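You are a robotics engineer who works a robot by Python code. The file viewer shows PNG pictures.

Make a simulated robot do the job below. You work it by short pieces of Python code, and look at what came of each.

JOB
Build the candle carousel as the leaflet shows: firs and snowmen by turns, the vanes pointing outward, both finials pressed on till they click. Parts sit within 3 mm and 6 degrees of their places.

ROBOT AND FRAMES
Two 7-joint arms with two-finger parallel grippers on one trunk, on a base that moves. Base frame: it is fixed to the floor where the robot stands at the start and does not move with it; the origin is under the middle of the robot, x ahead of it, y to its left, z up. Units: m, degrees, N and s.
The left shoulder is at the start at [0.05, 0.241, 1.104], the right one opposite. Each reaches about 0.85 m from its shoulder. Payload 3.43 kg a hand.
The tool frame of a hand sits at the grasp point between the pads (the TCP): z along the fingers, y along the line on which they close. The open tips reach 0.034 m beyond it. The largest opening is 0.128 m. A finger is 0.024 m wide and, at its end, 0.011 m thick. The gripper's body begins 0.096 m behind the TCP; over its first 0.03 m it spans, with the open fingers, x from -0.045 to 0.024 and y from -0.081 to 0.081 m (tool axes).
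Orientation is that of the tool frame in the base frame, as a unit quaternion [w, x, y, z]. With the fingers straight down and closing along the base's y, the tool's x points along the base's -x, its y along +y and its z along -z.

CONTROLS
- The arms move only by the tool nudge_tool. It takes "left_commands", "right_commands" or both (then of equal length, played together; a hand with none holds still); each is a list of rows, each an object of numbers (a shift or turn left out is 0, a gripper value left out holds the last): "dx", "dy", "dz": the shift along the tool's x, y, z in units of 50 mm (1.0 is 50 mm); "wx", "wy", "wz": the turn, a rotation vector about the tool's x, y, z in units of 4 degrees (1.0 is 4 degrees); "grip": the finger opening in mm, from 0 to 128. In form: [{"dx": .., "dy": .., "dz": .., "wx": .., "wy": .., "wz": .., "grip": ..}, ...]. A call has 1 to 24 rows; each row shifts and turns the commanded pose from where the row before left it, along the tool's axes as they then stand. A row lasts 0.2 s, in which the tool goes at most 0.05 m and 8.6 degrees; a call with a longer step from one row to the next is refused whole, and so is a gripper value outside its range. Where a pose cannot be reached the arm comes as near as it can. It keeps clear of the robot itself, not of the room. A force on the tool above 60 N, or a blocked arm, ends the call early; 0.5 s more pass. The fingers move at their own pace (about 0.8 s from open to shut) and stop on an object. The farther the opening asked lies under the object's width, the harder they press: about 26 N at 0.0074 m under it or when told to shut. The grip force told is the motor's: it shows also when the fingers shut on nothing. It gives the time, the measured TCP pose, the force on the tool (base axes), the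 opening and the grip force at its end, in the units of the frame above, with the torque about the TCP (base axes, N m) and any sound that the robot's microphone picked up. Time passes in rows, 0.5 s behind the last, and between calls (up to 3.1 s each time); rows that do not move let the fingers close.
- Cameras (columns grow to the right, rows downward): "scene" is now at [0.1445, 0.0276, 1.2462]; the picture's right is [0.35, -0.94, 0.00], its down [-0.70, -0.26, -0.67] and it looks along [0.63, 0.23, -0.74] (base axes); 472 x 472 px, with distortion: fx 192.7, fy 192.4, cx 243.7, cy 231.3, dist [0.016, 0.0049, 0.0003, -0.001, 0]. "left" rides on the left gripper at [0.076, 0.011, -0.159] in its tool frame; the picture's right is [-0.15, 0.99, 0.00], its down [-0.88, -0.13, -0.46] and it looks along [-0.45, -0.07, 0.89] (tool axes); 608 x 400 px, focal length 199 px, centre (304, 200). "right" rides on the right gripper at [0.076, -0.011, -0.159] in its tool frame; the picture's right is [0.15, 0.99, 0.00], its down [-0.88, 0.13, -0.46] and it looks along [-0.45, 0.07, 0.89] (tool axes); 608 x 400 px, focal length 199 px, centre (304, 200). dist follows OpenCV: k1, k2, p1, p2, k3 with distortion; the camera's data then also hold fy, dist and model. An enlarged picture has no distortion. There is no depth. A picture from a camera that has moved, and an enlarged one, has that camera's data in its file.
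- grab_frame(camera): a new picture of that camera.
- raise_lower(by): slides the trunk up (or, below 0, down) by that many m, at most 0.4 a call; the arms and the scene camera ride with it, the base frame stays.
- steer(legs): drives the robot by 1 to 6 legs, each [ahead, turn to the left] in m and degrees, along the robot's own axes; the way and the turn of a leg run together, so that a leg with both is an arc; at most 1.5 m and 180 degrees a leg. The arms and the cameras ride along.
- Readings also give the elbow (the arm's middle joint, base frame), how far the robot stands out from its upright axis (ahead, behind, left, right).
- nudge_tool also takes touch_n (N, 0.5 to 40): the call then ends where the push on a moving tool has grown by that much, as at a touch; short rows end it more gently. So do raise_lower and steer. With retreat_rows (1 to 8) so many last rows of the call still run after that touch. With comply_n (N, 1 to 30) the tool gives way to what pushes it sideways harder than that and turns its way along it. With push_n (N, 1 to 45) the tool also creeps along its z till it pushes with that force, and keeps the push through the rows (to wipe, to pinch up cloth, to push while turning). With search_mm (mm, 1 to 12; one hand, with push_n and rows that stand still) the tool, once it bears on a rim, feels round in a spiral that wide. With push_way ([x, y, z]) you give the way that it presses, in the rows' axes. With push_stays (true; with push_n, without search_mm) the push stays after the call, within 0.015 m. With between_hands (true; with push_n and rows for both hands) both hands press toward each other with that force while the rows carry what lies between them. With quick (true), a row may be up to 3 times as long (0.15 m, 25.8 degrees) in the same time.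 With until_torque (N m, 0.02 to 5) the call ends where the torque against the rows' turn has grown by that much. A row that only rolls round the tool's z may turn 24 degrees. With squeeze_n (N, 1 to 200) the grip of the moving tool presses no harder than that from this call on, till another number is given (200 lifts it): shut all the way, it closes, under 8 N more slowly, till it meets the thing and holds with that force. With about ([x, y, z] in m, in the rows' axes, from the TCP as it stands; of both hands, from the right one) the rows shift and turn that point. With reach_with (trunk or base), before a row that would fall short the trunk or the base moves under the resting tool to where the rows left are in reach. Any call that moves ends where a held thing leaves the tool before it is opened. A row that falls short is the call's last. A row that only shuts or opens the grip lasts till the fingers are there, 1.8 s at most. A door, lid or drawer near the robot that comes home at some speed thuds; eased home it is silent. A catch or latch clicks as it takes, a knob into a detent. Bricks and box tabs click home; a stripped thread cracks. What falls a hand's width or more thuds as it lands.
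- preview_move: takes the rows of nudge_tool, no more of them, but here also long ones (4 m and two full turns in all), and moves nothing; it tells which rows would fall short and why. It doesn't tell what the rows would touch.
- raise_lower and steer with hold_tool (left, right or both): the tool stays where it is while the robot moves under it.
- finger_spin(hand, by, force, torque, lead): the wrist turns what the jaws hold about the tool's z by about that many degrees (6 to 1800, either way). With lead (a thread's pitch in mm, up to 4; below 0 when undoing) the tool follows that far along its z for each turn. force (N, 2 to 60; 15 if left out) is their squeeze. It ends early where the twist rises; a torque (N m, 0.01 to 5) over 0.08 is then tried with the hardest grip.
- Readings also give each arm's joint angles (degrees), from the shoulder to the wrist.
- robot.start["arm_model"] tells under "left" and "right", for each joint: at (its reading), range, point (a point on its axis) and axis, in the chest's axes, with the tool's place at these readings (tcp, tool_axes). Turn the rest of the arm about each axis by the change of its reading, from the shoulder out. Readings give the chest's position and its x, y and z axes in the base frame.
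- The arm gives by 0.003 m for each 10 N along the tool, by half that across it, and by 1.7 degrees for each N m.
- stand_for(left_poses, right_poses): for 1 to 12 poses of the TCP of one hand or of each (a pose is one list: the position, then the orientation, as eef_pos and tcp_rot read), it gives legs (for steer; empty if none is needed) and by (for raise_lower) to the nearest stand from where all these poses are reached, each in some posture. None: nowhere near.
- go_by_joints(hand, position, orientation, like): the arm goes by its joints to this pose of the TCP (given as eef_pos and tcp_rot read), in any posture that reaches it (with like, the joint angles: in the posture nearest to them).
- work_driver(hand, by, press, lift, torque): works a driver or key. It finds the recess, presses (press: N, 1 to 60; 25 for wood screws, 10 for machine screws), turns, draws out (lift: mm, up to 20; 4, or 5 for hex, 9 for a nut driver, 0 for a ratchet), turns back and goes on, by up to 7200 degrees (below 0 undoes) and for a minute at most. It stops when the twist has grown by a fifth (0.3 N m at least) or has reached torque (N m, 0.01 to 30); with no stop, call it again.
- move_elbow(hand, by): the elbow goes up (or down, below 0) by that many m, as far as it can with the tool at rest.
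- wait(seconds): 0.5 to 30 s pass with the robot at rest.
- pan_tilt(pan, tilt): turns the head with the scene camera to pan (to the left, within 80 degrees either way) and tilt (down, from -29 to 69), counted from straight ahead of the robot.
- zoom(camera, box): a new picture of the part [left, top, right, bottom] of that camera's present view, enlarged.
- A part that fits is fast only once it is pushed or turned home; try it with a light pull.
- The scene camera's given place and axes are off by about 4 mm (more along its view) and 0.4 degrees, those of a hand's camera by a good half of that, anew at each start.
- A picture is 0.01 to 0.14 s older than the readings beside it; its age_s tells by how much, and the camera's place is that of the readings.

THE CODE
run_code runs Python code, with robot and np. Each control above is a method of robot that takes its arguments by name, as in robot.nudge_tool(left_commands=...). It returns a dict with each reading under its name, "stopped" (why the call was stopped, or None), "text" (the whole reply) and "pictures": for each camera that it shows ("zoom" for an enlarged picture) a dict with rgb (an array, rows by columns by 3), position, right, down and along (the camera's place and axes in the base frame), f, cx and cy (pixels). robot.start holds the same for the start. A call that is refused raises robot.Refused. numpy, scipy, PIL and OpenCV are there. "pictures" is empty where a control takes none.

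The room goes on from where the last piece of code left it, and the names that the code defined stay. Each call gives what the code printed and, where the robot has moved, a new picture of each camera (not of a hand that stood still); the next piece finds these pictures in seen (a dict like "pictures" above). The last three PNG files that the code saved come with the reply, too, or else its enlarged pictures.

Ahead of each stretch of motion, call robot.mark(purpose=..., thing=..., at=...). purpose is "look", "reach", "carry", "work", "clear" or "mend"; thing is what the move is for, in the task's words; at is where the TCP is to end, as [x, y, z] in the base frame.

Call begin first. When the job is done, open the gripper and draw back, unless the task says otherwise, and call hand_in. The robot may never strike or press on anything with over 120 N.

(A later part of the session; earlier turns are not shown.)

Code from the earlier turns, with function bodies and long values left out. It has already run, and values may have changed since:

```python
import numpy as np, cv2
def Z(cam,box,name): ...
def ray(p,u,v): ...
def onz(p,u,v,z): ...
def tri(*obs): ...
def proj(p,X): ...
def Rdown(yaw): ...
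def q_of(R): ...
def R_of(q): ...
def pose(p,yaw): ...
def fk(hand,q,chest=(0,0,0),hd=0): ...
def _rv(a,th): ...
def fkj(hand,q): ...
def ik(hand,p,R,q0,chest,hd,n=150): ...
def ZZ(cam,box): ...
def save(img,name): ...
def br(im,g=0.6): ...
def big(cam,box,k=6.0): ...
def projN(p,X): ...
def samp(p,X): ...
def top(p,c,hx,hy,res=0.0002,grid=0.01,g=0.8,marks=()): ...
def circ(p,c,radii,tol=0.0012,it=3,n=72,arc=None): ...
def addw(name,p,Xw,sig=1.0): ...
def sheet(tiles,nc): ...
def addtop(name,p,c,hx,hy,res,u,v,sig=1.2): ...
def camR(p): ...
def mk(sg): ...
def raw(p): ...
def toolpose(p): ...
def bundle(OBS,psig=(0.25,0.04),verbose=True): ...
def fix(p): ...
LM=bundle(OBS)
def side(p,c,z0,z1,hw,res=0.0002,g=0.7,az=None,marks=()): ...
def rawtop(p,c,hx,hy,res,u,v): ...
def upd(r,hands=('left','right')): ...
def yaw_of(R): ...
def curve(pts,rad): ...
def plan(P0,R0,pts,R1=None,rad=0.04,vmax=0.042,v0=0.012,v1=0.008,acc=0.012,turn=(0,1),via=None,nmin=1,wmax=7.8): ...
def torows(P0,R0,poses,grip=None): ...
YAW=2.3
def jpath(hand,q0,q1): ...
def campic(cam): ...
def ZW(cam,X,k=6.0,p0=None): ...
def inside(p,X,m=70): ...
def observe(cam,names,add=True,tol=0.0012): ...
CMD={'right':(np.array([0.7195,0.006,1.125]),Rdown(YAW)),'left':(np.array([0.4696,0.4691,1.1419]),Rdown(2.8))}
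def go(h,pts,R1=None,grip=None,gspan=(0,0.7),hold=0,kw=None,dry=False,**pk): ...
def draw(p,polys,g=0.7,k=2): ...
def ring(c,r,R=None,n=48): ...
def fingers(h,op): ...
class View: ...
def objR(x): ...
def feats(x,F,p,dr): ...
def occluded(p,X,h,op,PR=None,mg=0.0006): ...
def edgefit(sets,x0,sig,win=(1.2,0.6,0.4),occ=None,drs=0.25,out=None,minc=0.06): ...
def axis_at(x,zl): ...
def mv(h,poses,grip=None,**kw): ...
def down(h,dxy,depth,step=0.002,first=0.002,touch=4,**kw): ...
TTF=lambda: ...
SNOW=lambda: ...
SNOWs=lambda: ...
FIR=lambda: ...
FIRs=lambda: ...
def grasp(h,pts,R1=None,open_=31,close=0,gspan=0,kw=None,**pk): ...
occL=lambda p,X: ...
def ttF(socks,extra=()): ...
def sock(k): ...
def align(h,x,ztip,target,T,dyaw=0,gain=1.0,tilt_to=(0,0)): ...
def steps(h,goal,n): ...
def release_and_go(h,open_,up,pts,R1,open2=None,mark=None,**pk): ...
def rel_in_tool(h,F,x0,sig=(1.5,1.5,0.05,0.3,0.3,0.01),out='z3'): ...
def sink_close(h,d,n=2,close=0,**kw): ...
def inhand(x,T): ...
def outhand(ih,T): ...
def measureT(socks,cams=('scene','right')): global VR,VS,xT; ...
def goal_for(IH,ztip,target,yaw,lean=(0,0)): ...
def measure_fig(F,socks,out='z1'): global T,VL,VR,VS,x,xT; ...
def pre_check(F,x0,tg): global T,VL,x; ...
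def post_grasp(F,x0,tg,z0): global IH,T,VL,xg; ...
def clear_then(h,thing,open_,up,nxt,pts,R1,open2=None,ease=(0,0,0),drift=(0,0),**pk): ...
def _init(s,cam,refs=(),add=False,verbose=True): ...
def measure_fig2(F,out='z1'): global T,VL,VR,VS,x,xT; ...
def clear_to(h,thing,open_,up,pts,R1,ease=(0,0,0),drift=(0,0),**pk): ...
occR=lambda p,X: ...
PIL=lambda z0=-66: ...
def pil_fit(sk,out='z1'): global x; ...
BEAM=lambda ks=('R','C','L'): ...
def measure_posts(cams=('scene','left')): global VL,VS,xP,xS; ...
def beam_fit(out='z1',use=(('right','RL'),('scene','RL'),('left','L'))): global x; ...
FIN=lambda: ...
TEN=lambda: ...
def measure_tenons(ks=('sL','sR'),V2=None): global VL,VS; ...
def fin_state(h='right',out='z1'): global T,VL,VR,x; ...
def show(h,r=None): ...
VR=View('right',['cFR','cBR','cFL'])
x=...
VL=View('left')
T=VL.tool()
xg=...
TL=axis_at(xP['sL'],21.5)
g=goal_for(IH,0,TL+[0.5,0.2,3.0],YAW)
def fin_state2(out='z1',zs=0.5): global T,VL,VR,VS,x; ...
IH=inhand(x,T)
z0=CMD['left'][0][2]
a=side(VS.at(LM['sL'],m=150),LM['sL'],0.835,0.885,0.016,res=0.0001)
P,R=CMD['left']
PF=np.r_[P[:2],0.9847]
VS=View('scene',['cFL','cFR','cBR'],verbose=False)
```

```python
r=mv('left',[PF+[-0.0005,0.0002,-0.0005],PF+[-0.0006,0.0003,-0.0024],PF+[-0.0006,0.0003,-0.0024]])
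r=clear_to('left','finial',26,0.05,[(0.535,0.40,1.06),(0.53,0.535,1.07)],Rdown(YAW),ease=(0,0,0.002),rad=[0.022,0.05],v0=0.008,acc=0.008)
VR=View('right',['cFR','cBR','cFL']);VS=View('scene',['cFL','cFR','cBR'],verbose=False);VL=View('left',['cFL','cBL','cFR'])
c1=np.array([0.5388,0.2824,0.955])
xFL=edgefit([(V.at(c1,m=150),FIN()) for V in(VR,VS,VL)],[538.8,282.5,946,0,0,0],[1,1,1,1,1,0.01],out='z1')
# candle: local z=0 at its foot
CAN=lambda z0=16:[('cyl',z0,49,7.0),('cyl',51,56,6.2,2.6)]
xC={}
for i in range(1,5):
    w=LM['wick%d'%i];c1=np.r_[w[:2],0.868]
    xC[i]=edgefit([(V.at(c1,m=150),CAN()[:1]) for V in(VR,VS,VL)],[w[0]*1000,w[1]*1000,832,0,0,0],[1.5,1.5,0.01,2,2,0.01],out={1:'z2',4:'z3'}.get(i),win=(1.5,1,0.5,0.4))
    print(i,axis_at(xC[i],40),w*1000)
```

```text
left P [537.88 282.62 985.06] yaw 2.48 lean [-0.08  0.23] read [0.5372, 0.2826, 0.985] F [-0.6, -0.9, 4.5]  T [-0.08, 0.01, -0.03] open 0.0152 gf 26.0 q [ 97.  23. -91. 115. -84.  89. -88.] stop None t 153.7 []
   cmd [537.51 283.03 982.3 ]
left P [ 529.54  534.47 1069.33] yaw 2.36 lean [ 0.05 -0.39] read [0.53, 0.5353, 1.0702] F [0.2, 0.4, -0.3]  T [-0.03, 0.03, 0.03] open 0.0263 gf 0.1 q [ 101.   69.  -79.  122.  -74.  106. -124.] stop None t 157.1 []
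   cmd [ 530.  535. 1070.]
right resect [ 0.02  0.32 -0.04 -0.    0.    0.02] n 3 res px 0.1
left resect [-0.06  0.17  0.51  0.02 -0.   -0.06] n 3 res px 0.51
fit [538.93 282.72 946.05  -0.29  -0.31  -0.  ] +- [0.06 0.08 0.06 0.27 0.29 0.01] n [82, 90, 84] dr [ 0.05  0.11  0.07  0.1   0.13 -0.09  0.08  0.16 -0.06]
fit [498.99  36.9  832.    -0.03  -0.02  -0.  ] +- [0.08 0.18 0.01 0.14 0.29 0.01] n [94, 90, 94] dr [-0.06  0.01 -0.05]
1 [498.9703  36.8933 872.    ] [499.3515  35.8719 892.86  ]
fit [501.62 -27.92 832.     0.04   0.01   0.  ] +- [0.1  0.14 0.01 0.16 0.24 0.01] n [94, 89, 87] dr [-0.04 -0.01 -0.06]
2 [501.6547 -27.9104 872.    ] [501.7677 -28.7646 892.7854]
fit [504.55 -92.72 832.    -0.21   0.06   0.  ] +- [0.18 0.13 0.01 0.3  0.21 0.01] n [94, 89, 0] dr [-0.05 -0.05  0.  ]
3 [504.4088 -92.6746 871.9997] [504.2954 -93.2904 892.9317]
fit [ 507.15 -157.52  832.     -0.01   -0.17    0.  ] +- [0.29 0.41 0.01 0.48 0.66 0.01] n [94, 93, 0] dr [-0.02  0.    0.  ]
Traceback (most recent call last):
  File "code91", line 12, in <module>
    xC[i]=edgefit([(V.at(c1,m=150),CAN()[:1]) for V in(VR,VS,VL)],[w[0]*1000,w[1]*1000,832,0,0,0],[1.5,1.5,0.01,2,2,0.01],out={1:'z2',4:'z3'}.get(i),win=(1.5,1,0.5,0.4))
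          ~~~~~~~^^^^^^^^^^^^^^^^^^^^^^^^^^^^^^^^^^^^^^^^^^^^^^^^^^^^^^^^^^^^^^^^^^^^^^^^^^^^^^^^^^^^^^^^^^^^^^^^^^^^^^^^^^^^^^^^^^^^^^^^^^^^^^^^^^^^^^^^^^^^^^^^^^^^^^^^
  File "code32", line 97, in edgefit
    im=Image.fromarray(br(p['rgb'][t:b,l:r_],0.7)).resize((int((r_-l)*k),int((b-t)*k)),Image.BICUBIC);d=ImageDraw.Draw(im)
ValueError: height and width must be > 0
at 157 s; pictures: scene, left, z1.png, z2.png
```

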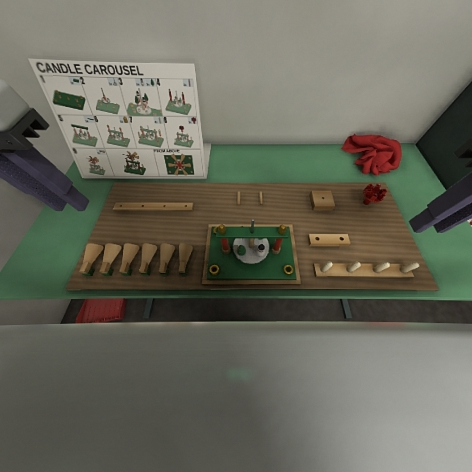

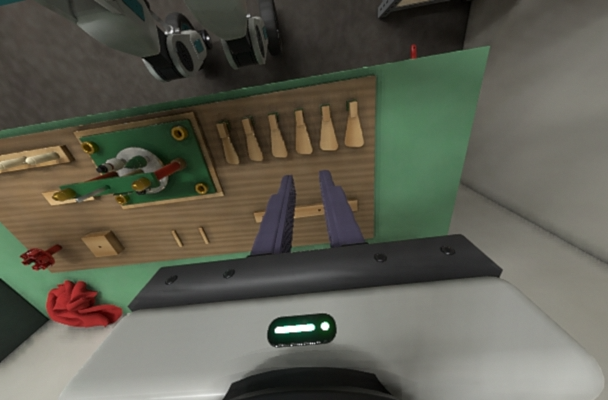

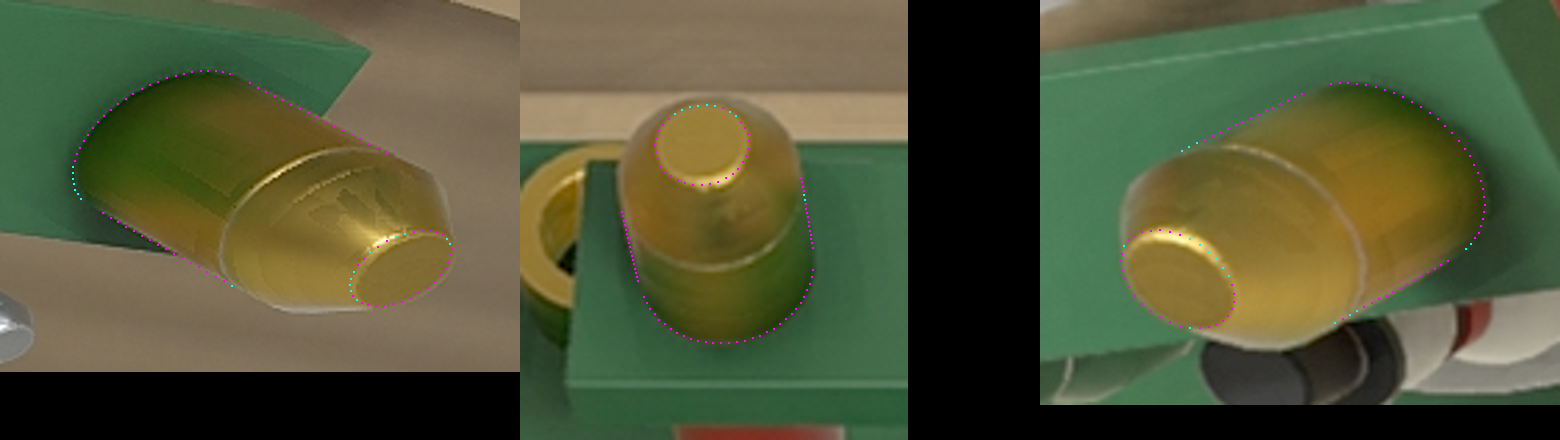

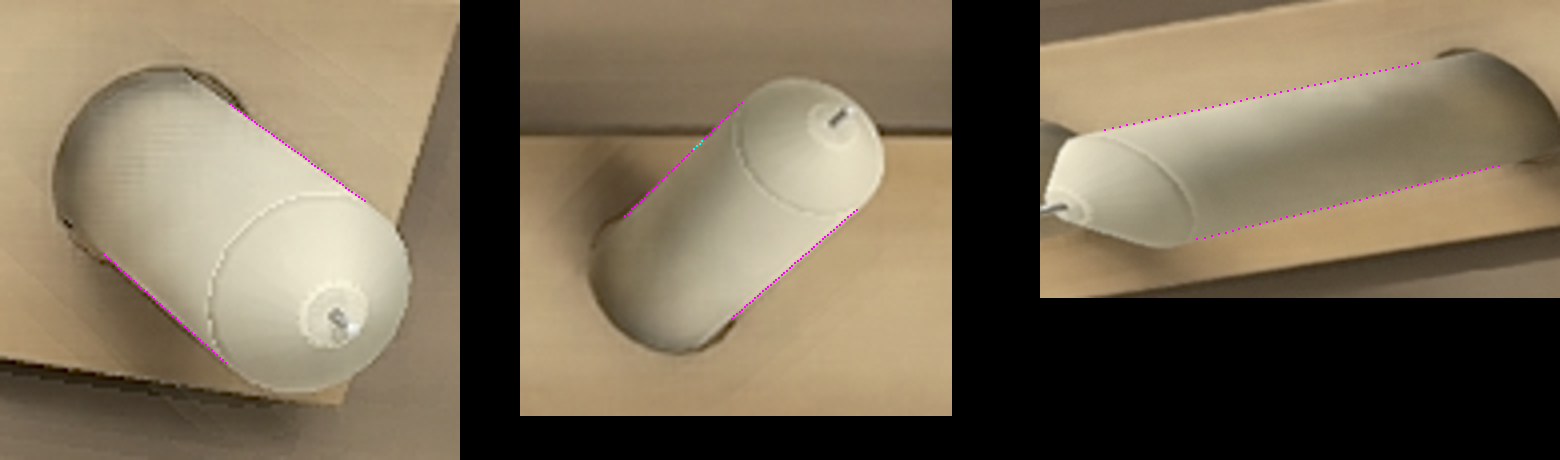

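```python
xC[4]=np.array([507.1,-157.5,832,0,0,0.]);xC[3]=np.array([504.4,-92.7,832,0,0,0.])
CZ=0.8965
CAN=lambda z0=14:[('cyl',z0,49,6.96),('ring',50.3,6.96,None,(-85,85)),('ring',50.3,6.96,None,(110,250))]
def can_pre(i):
    global VR,T,x
    VR=View('right',['cFR','cBR'],verbose=False);T=VR.tool();print('tool',T[0]*1000,'-cmd',(T[0]-CMD['right'][0])*1000)
    x=edgefit([(VR.at(np.r_[xC[i][:2]/1000,0.868],m=150),CAN())],xC[i],[1,2,0.05,0.1,0.1,0.01],out='z1',occ=occR,win=(2,1.2,0.6,0.4));print('in tool',inhand(x,T)[0])
tg=np.r_[xC[1][:2]/1000,CZ]
robot.mark(purpose='reach',thing='candle',at=[float(v) for v in tg])
r=go('right',[tg+[0,0,0.10],tg+[0,0,0.010]],rad=0.055,v0=0.01,acc=0.008,v1=0.005,hold=1,grip=28)
can_pre(1)
```

```text
right P [499.    37.08 906.11] yaw 2.34 lean [-0.21 -0.07] read [0.5008, 0.0368, 0.9059] F [-0.8, -0.4, -0.8]  T [-0.03, -0.01, 0.01] open 0.0274 gf 0.0 q [ 87.  57. -98. 138.  81. -84.  81.] stop None t 159.5 []
   cmd [498.99  36.9  906.5 ] cam-cmd [ 0.01  0.18 -0.39] read-cmd [ 1.81 -0.1  -0.6 ] rows 10
  few refs right 1
tool [499.6161  37.2297 906.3787] -cmd [ 0.6256  0.325  -0.1213]
fit [499.73  36.85 832.    -0.01  -0.06  -0.  ] +- [0.15 0.05 0.05 0.1  0.07 0.01] n [148] dr [ 0.05  0.06 -0.01]
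in tool [-0.3284 -0.3178 74.3774]
at 160 s; pictures: scene, right, z1.png
```

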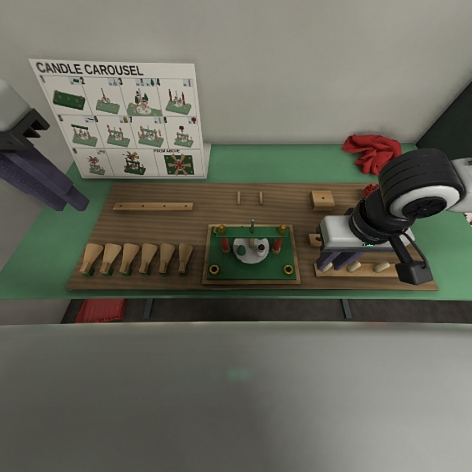

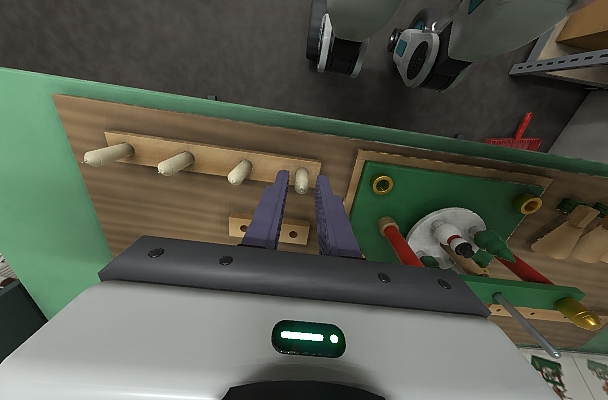

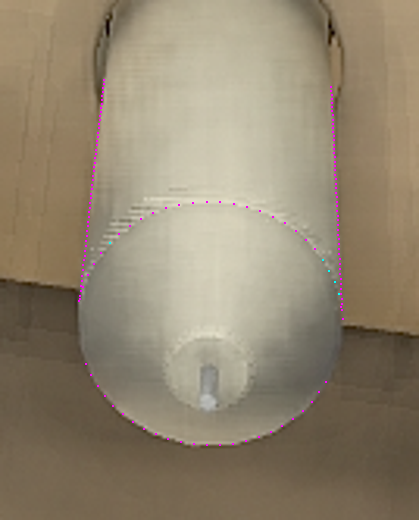

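```python
def can_grip(i,corr):
    global VR,VS,T,IH,xg
    r=sink_close('right',(corr[0],corr[1],-0.010),squeeze_n=15)
    VR=View('right',['cFR','cBR'],verbose=False);VS=View('scene',['cFL','cFR','cBR'],verbose=False);T=VR.tool();print('tool',T[0]*1000,'-cmd',(T[0]-CMD['right'][0])*1000)
    c1=np.r_[xC[i][:2]/1000,0.868]
    xg=edgefit([(VR.at(c1,m=150),CAN())],x,[0.6,1,0.05,0.5,2,0.01],out='z1',occ=occR,win=(1.5,1,0.6,0.4));IH=inhand(xg,T);print('in hand',IH[0])
can_grip(1,(0,-0.0002))
g=goal_for(IH,0,LM['cFL']*1000+[0.5,0.2,2.5],YAW);print(g[0])
P,R=CMD['right']
path=[P+[0,0,0.055],(0.482,0.13,0.953),(0.474,0.22,0.953),np.r_[g[0][:2],0.95],g[0]];pk=dict(rad=[0.03,0.04,0.04,0.016],turn=(0.2,0.8),v0=0.005,acc=0.008,vmax=0.038,v1=0.004,hold=1)
ps=go('right',path,g[1],dry=True,**pk)
```

```text
right P [500.36  37.94 895.36] yaw 2.31 lean [-0.15 -0.18] read [0.499, 0.037, 0.8955] F [0.5, 0.6, -0.7] [0.06, -0.1, -0.02] T [-0.02, -0.01, -0.01] open 0.0127 gf 14.8 q [ 86.  57. -99. 137.  79. -83.  82.] stop None t 161.7 []
   cmd [498.99  36.7  896.5 ]
  few refs right 1
tool [499.9308  38.5276 895.4436] -cmd [ 0.9404  1.8229 -1.0564]
fit [499.63  37.81 832.    -0.02   0.72  -0.  ] +- [0.36 0.3  0.05 0.4  0.35 0.01] n [66] dr [ 0.09 -0.04 -0.01]
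in hand [ 0.1317 -0.537  63.4451]
[0.4837 0.3061 0.9258]
14 rows every row is in reach
at 162 s; pictures: scene, right, z1.png
```

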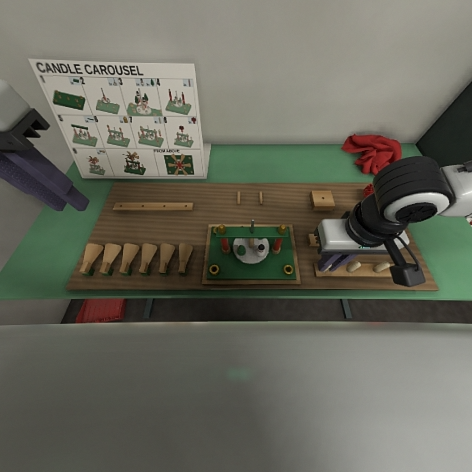

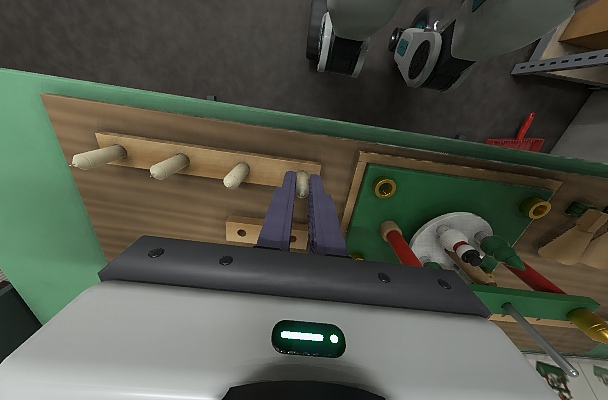

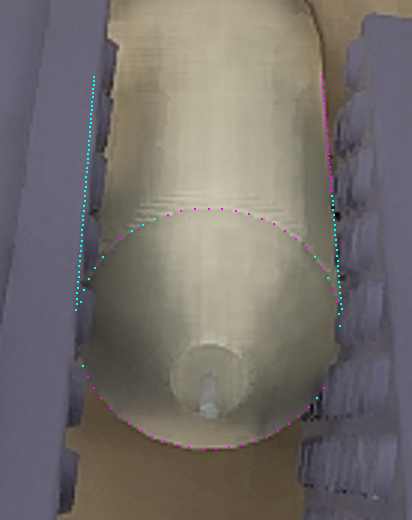

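```python
robot.mark(purpose='carry',thing='candle',at=[float(v) for v in g[0]-[0,0,0.015]])
r=go('right',path,g[1],**pk)
CANb=lambda:[('cyl',2,30,6.96)]
def can_fit(cup,refsR=('cFL','cFR','cBR','cBL'),z0=2):
    global VR,VS,VL,T,x
    oth=lambda L:[n for n in L if n!=cup]
    VR=View('right',oth(refsR),verbose=False);VS=View('scene',oth(['cFL','cFR','cBR']),verbose=False);VL=View('left',oth(['cFL','cBL','cFR','cBR']),verbose=False)
    T=VR.tool();print('tool',T[0]*1000,'-cmd',(T[0]-CMD['right'][0])*1000);x0=outhand(IH,T);print('expected',x0.round(2));c1=x0[:3]/1000+[0,0,0.02]
    x=edgefit([(VR.at(c1,m=150),CAN(z0)),(VS.at(c1,m=150),[('cyl',z0,48,6.96)]),(VL.at(c1,m=150),[('cyl',z0,30,6.96)])],x0,[0.7,0.7,0.3,0.6,1,0.01],out='z1',occ=occR,win=(1.2,0.8,0.5,0.4))
    print('foot',x[:3],'cup',LM[cup]*1000)
    save(sheet([V.at(c1,m=150)['rgb'] for V in(VR,VL,VS)],2),'z2')
can_fit('cFL')
```

```text
right P [482.07 307.2  925.49] yaw 2.23 lean [-0.23  0.38] read [0.484, 0.3074, 0.9251] F [-0.1, 1.1, 0.0]  T [-0.01, 0.01, -0.03] open 0.0127 gf 14.4 q [ 90.   1. -94. 106.  88. -85. 106.] stop None t 164.8 []
   cmd [483.72 306.14 925.75] cam-cmd [-1.65  1.06 -0.26] read-cmd [ 0.28  1.26 -0.65] rows 14
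  few refs scene 1
tool [483.7272 306.796  925.5808] -cmd [ 0.011   0.6568 -0.1724]
expected [483.38 306.68 862.13   0.02   0.18  -0.11]
fit [483.28 306.89 862.16   0.13  -0.07  -0.11] +- [0.38 0.21 0.29 0.43 0.24 0.01] n [76, 65, 0] dr [0.02 0.01 0.01 0.12 0.  ]
foot [483.2797 306.8909 862.158 ] cup [482.8969 306.0238 859.8066]
at 165 s; pictures: scene, right, z1.png, z2.png
```

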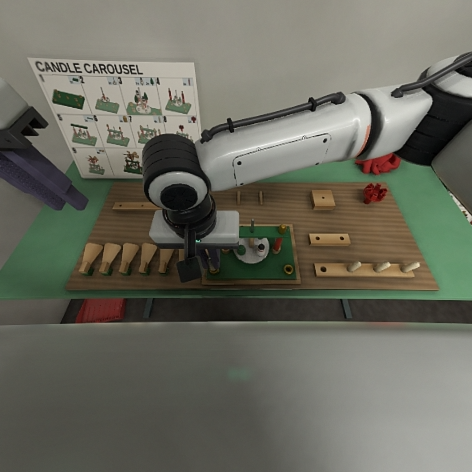

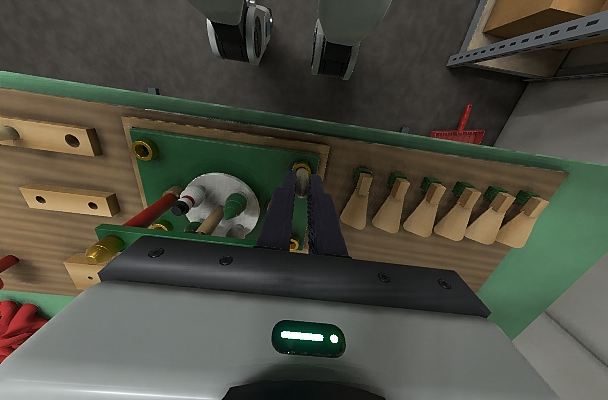

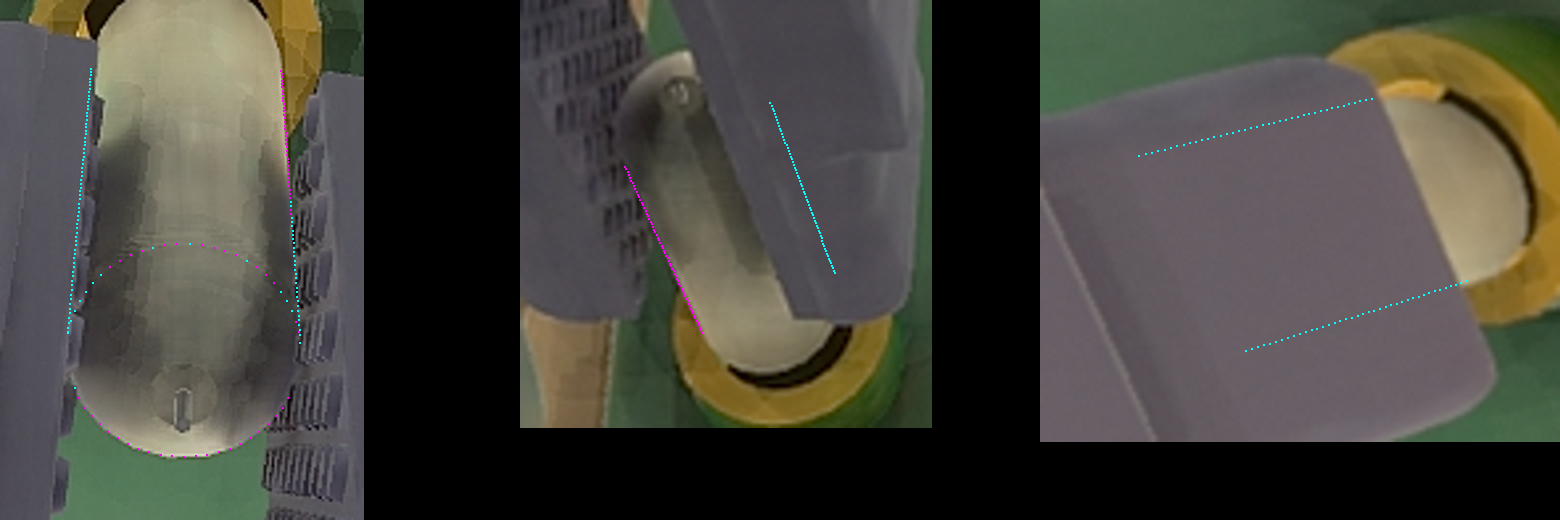

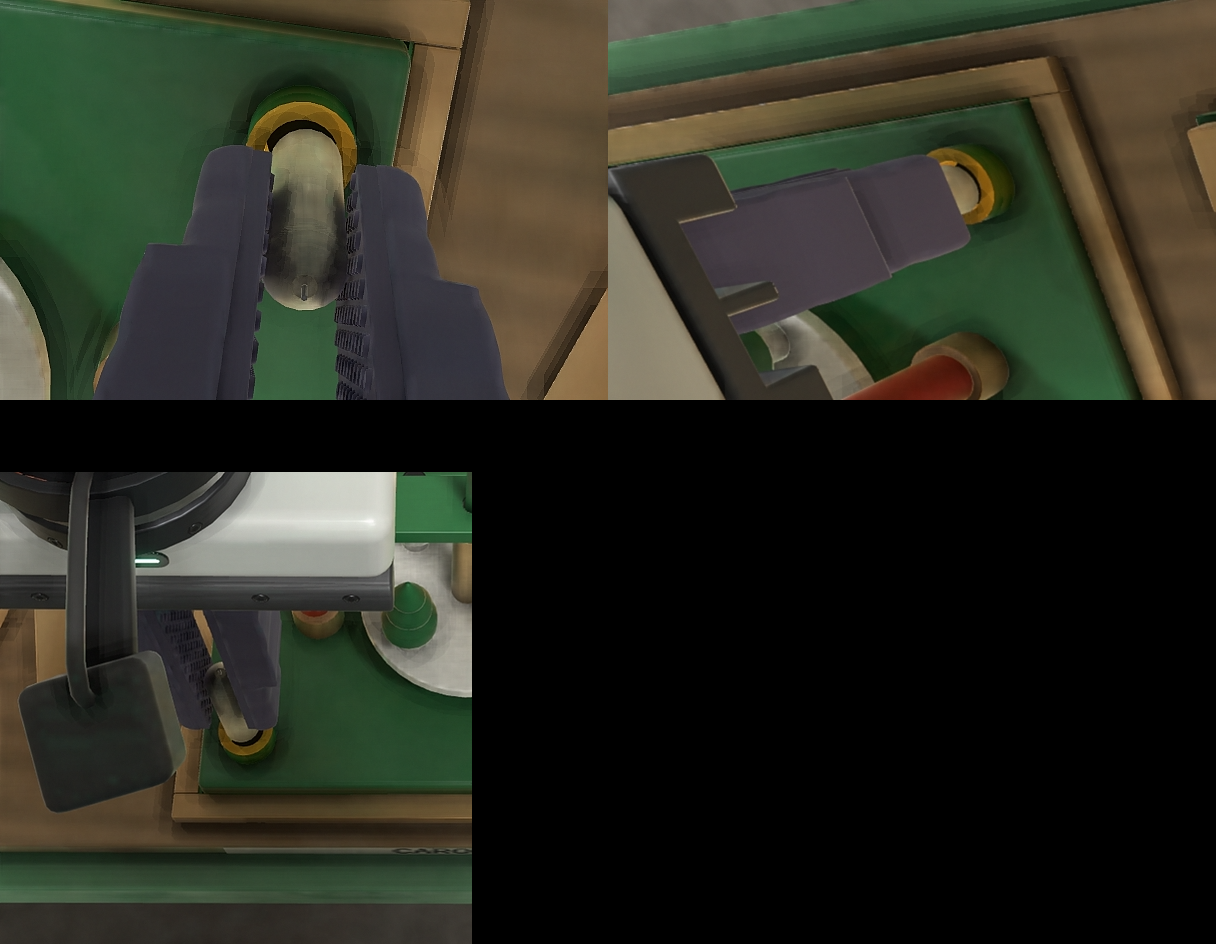

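```python
def can_down(dxy,depth=0.0175):
    global T,VR
    z0=CMD['right'][0][2]
    r=down('right',dxy,depth,step=0.0015,first=0.0005,touch=6)
    VR=View('right',['cFL','cFR','cBR','cBL'],verbose=False);T=VR.tool();print('sank',(z0-CMD['right'][0][2])*1000,'foot',outhand(IH,T)[:3],'tool-cmd',(T[0]-CMD['right'][0])*1000)
    save(VR.at(T[0]-[0,0,0.04],m=150)['rgb'],'z1')
can_down((-0.00035,-0.0007))
```

```text
right P [482.14 306.8  911.1 ] yaw 2.32 lean [-0.23  0.41] read [0.4828, 0.3052, 0.9117] F [0.4, -1.0, 0.4]  T [-0.01, 0.0, 0.03] open 0.0127 gf 14.4 q [ 88.   1. -96. 106.  87. -84. 106.] stop stopped in row 13 (right hand): the force on the tool changed by as much as was asked; the commanded pose now lies on the row's line, as far along as the tool got t 168.0 []
   cmd [482.47 306.   911.4 ]
  few refs right 1
sank 14.353483197840244 foot [483.0573 306.1724 847.9933] tool-cmd [0.0005 0.8453 0.0401]
at 168 s; pictures: scene, right, z1.png
```

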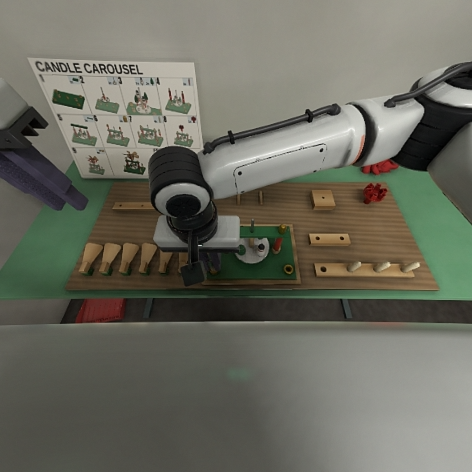

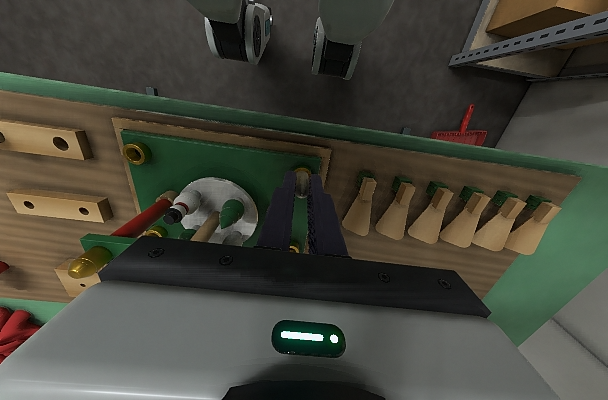

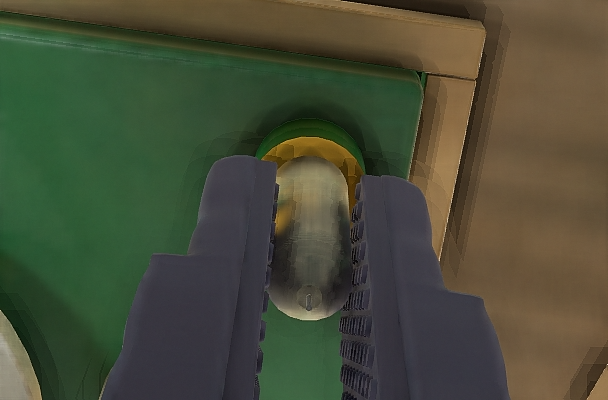

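```python
tg=np.r_[xC[2][:2]/1000,CZ]
r=clear_then('right','candle',26,0.058,'candle',[(0.48,0.14,0.968),tg+[0,0,0.068],tg+[0,0,0.010]],Rdown(YAW),open2=28,rad=[0.02,0.05,0.025],v0=0.008,acc=0.008,v1=0.005)
can_pre(2)
```

```text
right P [482.16 306.76 911.06] yaw 2.31 lean [-0.26  0.4 ] read [0.4828, 0.3052, 0.9117] F [0.7, -0.6, 0.7] [-0.02, 0.08, 0.27] T [0.01, -0.03, 0.01] open 0.0257 gf 0.1 q [ 88.   1. -96. 106.  87. -84. 106.] stop None t 168.8 []
   cmd [483.37 305.44 911.4 ]
right P [499.53 -26.83 905.3 ] yaw 2.40 lean [-0.01  0.07] read [0.5009, -0.0279, 0.906] F [-0.8, -0.1, 1.0]  T [-0.02, 0.0, 0.0] open 0.0279 gf 0.0 q [ 82.  72. -94. 138.  79. -84.  67.] stop None t 172.3 []
   cmd [501.62 -27.92 906.5 ]
  few refs right 1
tool [500.8787 -26.671  905.7973] -cmd [-0.7458  1.2448 -0.7027]
fit [502.12 -27.26 832.     0.05  -0.01   0.  ] +- [0.15 0.05 0.05 0.1  0.07 0.01] n [149] dr [-0.01  0.03 -0.05]
in tool [-1.1559 -0.7639 73.7966]
at 172 s; pictures: scene, right, z1.png
```

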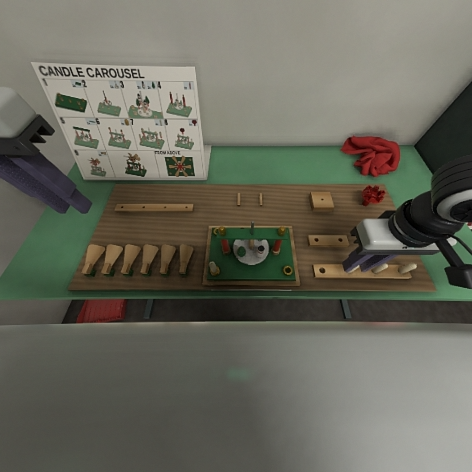

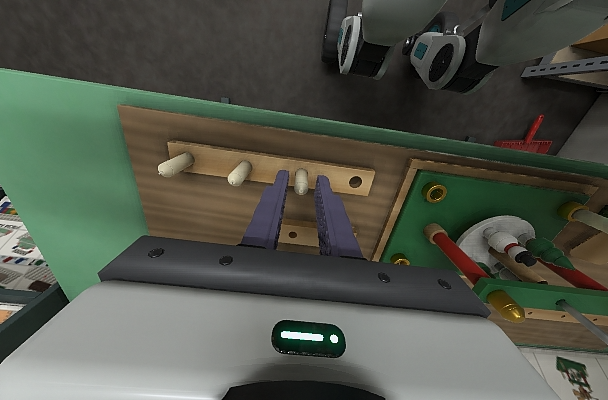

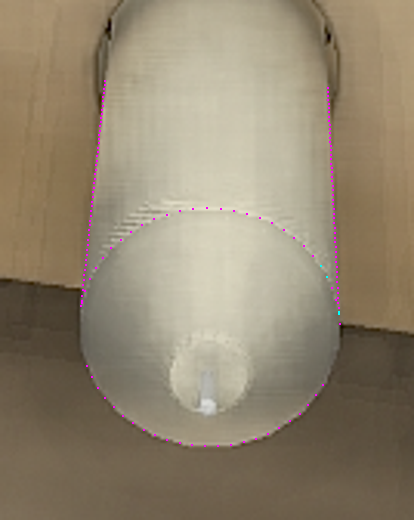

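```python
can_grip(2,(0.0006,-0.0008))
g=goal_for(IH,0,LM['cBL']*1000+[0.1,-0.3,2.5],YAW);print(g[0])
P,R=CMD['right']
robot.mark(purpose='carry',thing='candle',at=[float(v) for v in g[0]-[0,0,0.015]])
r=go('right',[P+[0,0,0.055],(0.615,0.09,0.953),(0.61,0.25,0.953),np.r_[g[0][:2],0.95],g[0]],g[1],**pk)
can_fit('cBL')
```

```text
right P [500.32 -27.46 895.3 ] yaw 2.30 lean [-0.02  0.11] read [0.5015, -0.028, 0.8952] F [-0.6, -0.2, 0.0] [0.01, -0.26, 0.22] T [-0.01, -0.04, 0.01] open 0.013 gf 14.8 q [ 80.  72. -95. 138.  77. -82.  67.] stop None t 174.8 []
   cmd [502.22 -28.72 896.5 ]
  few refs right 1
tool [501.3983 -27.5281 895.5822] -cmd [-0.8261  1.1877 -0.9178]
fit [502.05 -27.49 832.     0.02  -0.07   0.  ] +- [0.35 0.17 0.05 0.4  0.19 0.01] n [97] dr [-0.08 -0.01 -0.  ]
in hand [-0.6238 -0.1086 63.5823]
[0.5921 0.3103 0.9255]
right P [590.16 311.6  925.12] yaw 2.38 lean [-0.07  0.09] read [0.5925, 0.3104, 0.9245] F [-0.8, 1.0, -0.9]  T [-0.01, -0.01, -0.05] open 0.013 gf 15.0 q [ 87.   1. -93.  86.  87. -87.  86.] stop None t 178.4 []
   cmd [592.08 310.33 925.5 ] cam-cmd [-1.92  1.27 -0.37] read-cmd [ 0.42  0.07 -1.  ] rows 17
tool [591.3659 311.2262 925.5225] -cmd [-0.7139  0.8925  0.0263]
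expected [591.99 311.21 861.94   0.05  -0.02   0.09]
fit [591.88 311.18 861.94   0.21   0.     0.09] +- [0.12 0.11 0.29 0.24 0.12 0.01] n [104, 58, 15] dr [-0.05  0.01  0.   -0.08  0.06]
foot [591.8757 311.1778 861.9381] cup [592.6576 310.5963 859.4144]
at 178 s; pictures: scene, right, z1.png, z2.png
```

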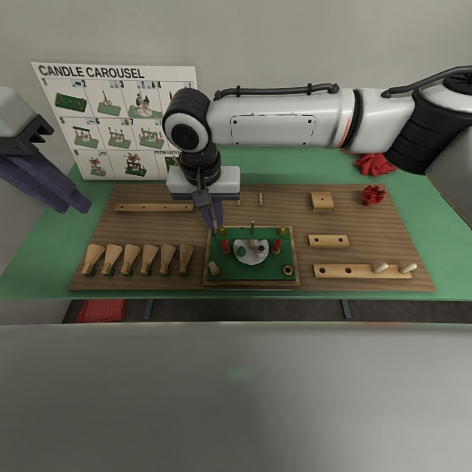

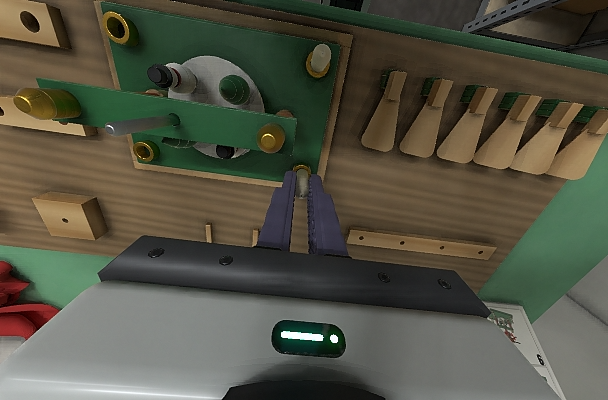

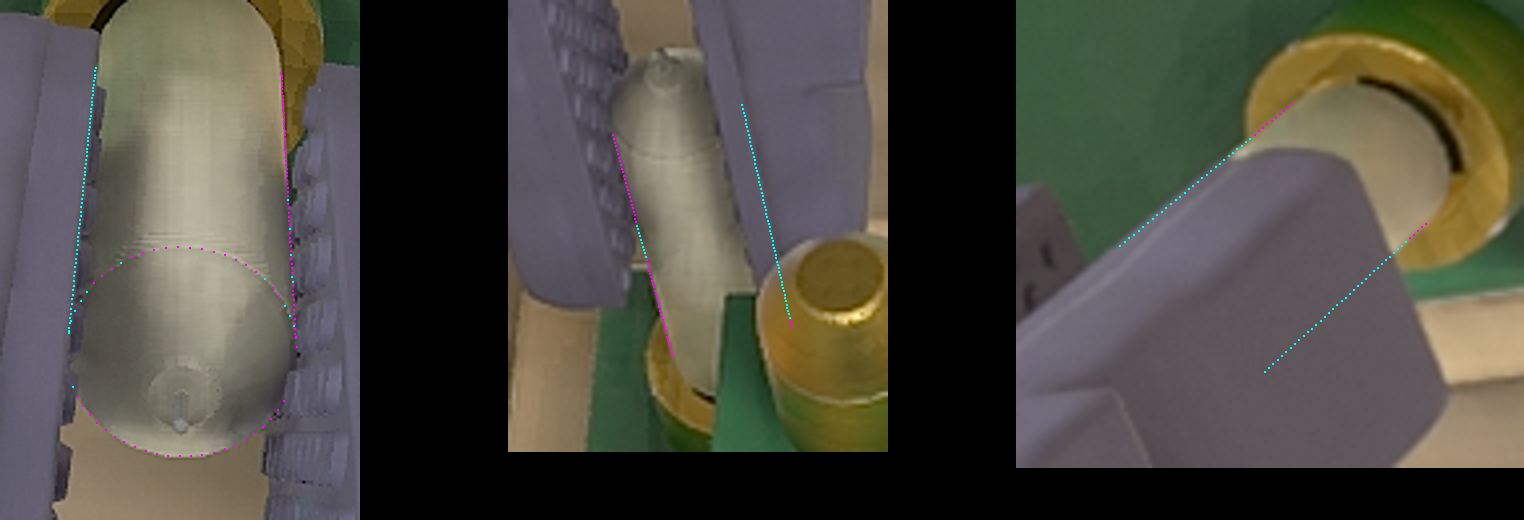

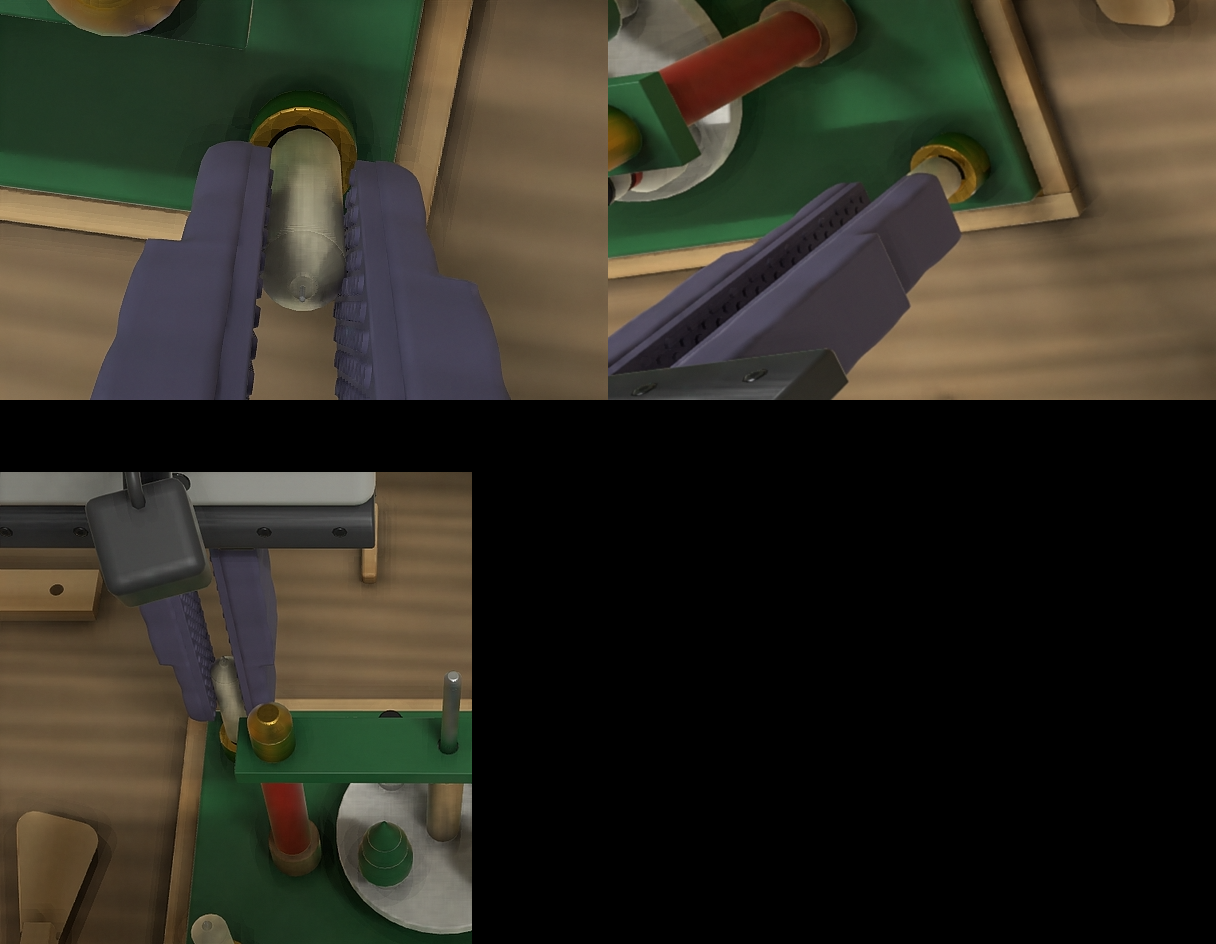

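```python
can_down((0.0006,-0.00045),depth=0.017)
```

```text
right P [591.53 310.69 912.01] yaw 2.39 lean [0.06 0.12] read [0.5929, 0.3098, 0.9124] F [0.4, -0.6, 0.3]  T [0.02, 0.03, 0.01] open 0.013 gf 14.8 q [ 86.   1. -94.  86.  86. -86.  85.] stop stopped in row 12 (right hand): the force on the tool changed by as much as was asked; the commanded pose now lies on the row's line, as far along as the tool got t 181.7 []
   cmd [592.21 310.24 912.2 ]
sank 13.293394204485054 foot [592.5847 310.4951 848.7886] tool-cmd [-0.7744  0.5602  0.1676]
at 182 s; pictures: scene, right, z1.png
```

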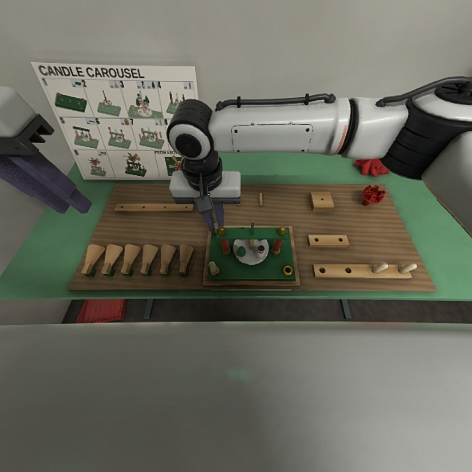

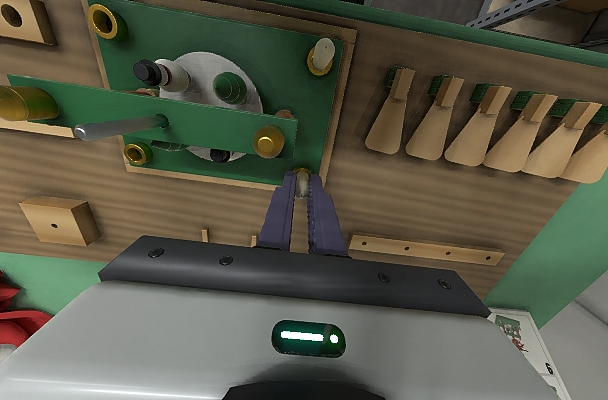

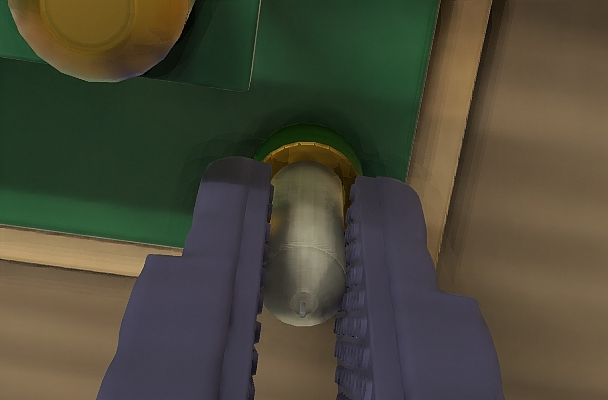

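```python
tg=np.r_[xC[3][:2]/1000,CZ]
r=clear_then('right','candle',26,0.058,'candle',[(0.612,0.23,0.97),(0.605,0.09,0.97),tg+[0,0,0.068],tg+[0.0005,-0.0006,0.010]],Rdown(YAW),open2=28,rad=[0.02,0.04,0.05,0.025],v0=0.008,acc=0.008,v1=0.005)
can_pre(3)
```

```text
right P [591.49 310.59 911.89] yaw 2.38 lean [0.04 0.12] read [0.5929, 0.3097, 0.9124] F [1.3, 0.0, -0.3] [-0.08, 0.0, 0.14] T [0.0, -0.02, -0.02] open 0.0259 gf 0.1 q [ 85.   1. -94.  86.  86. -86.  85.] stop None t 182.4 []
   cmd [592.68 309.88 912.2 ]
right P [503.06 -90.91 907.83] yaw 2.51 lean [-0.1   0.24] read [0.5047, -0.092, 0.9066] F [-0.2, 0.4, 0.5]  T [0.0, -0.03, 0.0] open 0.0281 gf 0.0 q [ 78.  85. -91. 135.  80. -82.  51.] stop None t 186.2 []
   cmd [504.9 -93.3 906.5]
  few refs right 0
tool [503.0642 -90.9118 907.8337] -cmd [-1.8358  2.3882  1.3337]
fit [504.18 -91.65 832.     0.01  -0.05   0.  ] +- [0.16 0.05 0.05 0.1  0.07 0.01] n [148] dr [0.07 0.08 0.02]
in tool [-1.202  -1.1135 75.8277]
at 186 s; pictures: scene, right, z1.png
```

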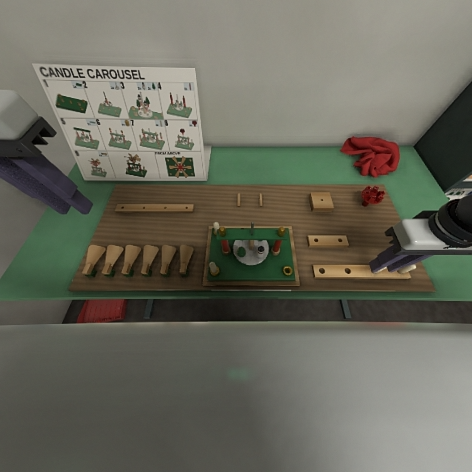

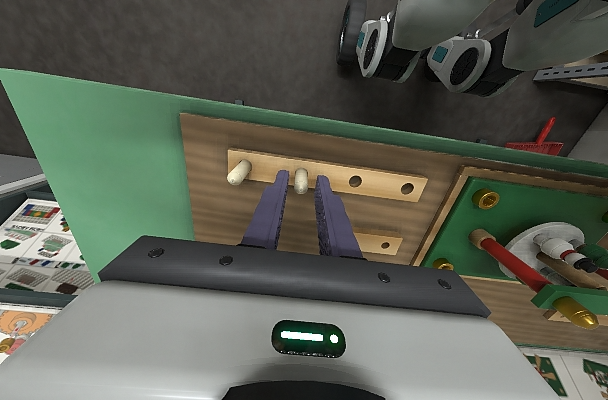

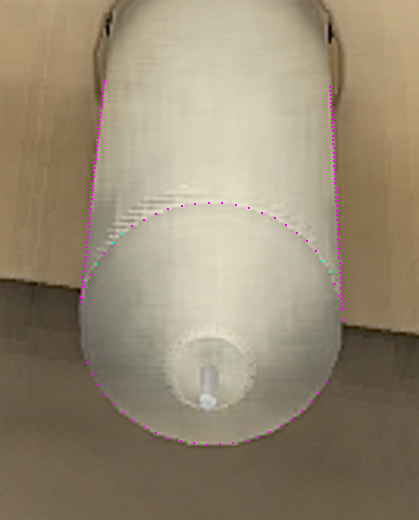

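```python
can_grip(3,(0.0007,-0.0009))
g=goal_for(IH,0,LM['cBR']*1000+[0.6,-0.6,2.5],YAW);print(g[0])
P,R=CMD['right']
robot.mark(purpose='carry',thing='candle',at=[float(v) for v in g[0]-[0,0,0.015]])
pk2=dict(pk,rad=[0.03,0.04,0.016])
r=go('right',[P+[0,0,0.055],(0.595,0.06,0.953),np.r_[g[0][:2],0.95],g[0]],g[1],**pk2)
can_fit('cBR')
```

```text
right P [504.21 -92.93 895.53] yaw 2.36 lean [-0.17  0.2 ] read [0.5033, -0.0929, 0.896] F [-0.5, -0.2, 0.4] [-0.09, 0.07, -0.1] T [0.02, 0.01, 0.01] open 0.0128 gf 15.4 q [ 76.  84. -92. 134.  79. -80.  51.] stop None t 188.2 []
   cmd [505.6 -94.2 896.5]
  few refs right 1
tool [504.5175 -92.8748 895.6962] -cmd [-1.0825  1.3252 -0.8038]
fit [504.32 -92.51 832.     0.08  -0.53   0.  ] +- [0.35 0.18 0.05 0.4  0.2  0.01] n [69] dr [-0.02 -0.02 -0.01]
in hand [ 0.0219  0.1336 63.6971]
[0.6007 0.1307 0.9257]
right P [600.04 131.83 925.2 ] yaw 2.40 lean [ 0.1  -0.12] read [0.6007, 0.1309, 0.9256] F [0.2, -0.9, -0.3]  T [0.0, -0.01, -0.02] open 0.0128 gf 15.0 q [ 86.  34. -91. 111.  85. -88.  77.] stop None t 191.0 []
   cmd [600.7  130.7  925.71] cam-cmd [-0.66  1.13 -0.51] read-cmd [ 0.    0.2  -0.11] rows 13
tool [600.6938 131.398  925.2099] -cmd [-0.0046  0.7009 -0.5029]
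expected [600.7  131.39 861.51  -0.11  -0.19   0.01]
fit [600.17 131.16 861.64   0.45   0.04   0.01] +- [0.1  0.11 0.28 0.24 0.12 0.01] n [102, 43, 31] dr [-0.01  0.01  0.04 -0.03 -0.14]
foot [600.1685 131.1582 861.6376] cup [599.9912 131.0754 859.516 ]
at 191 s; pictures: scene, right, z1.png, z2.png
```

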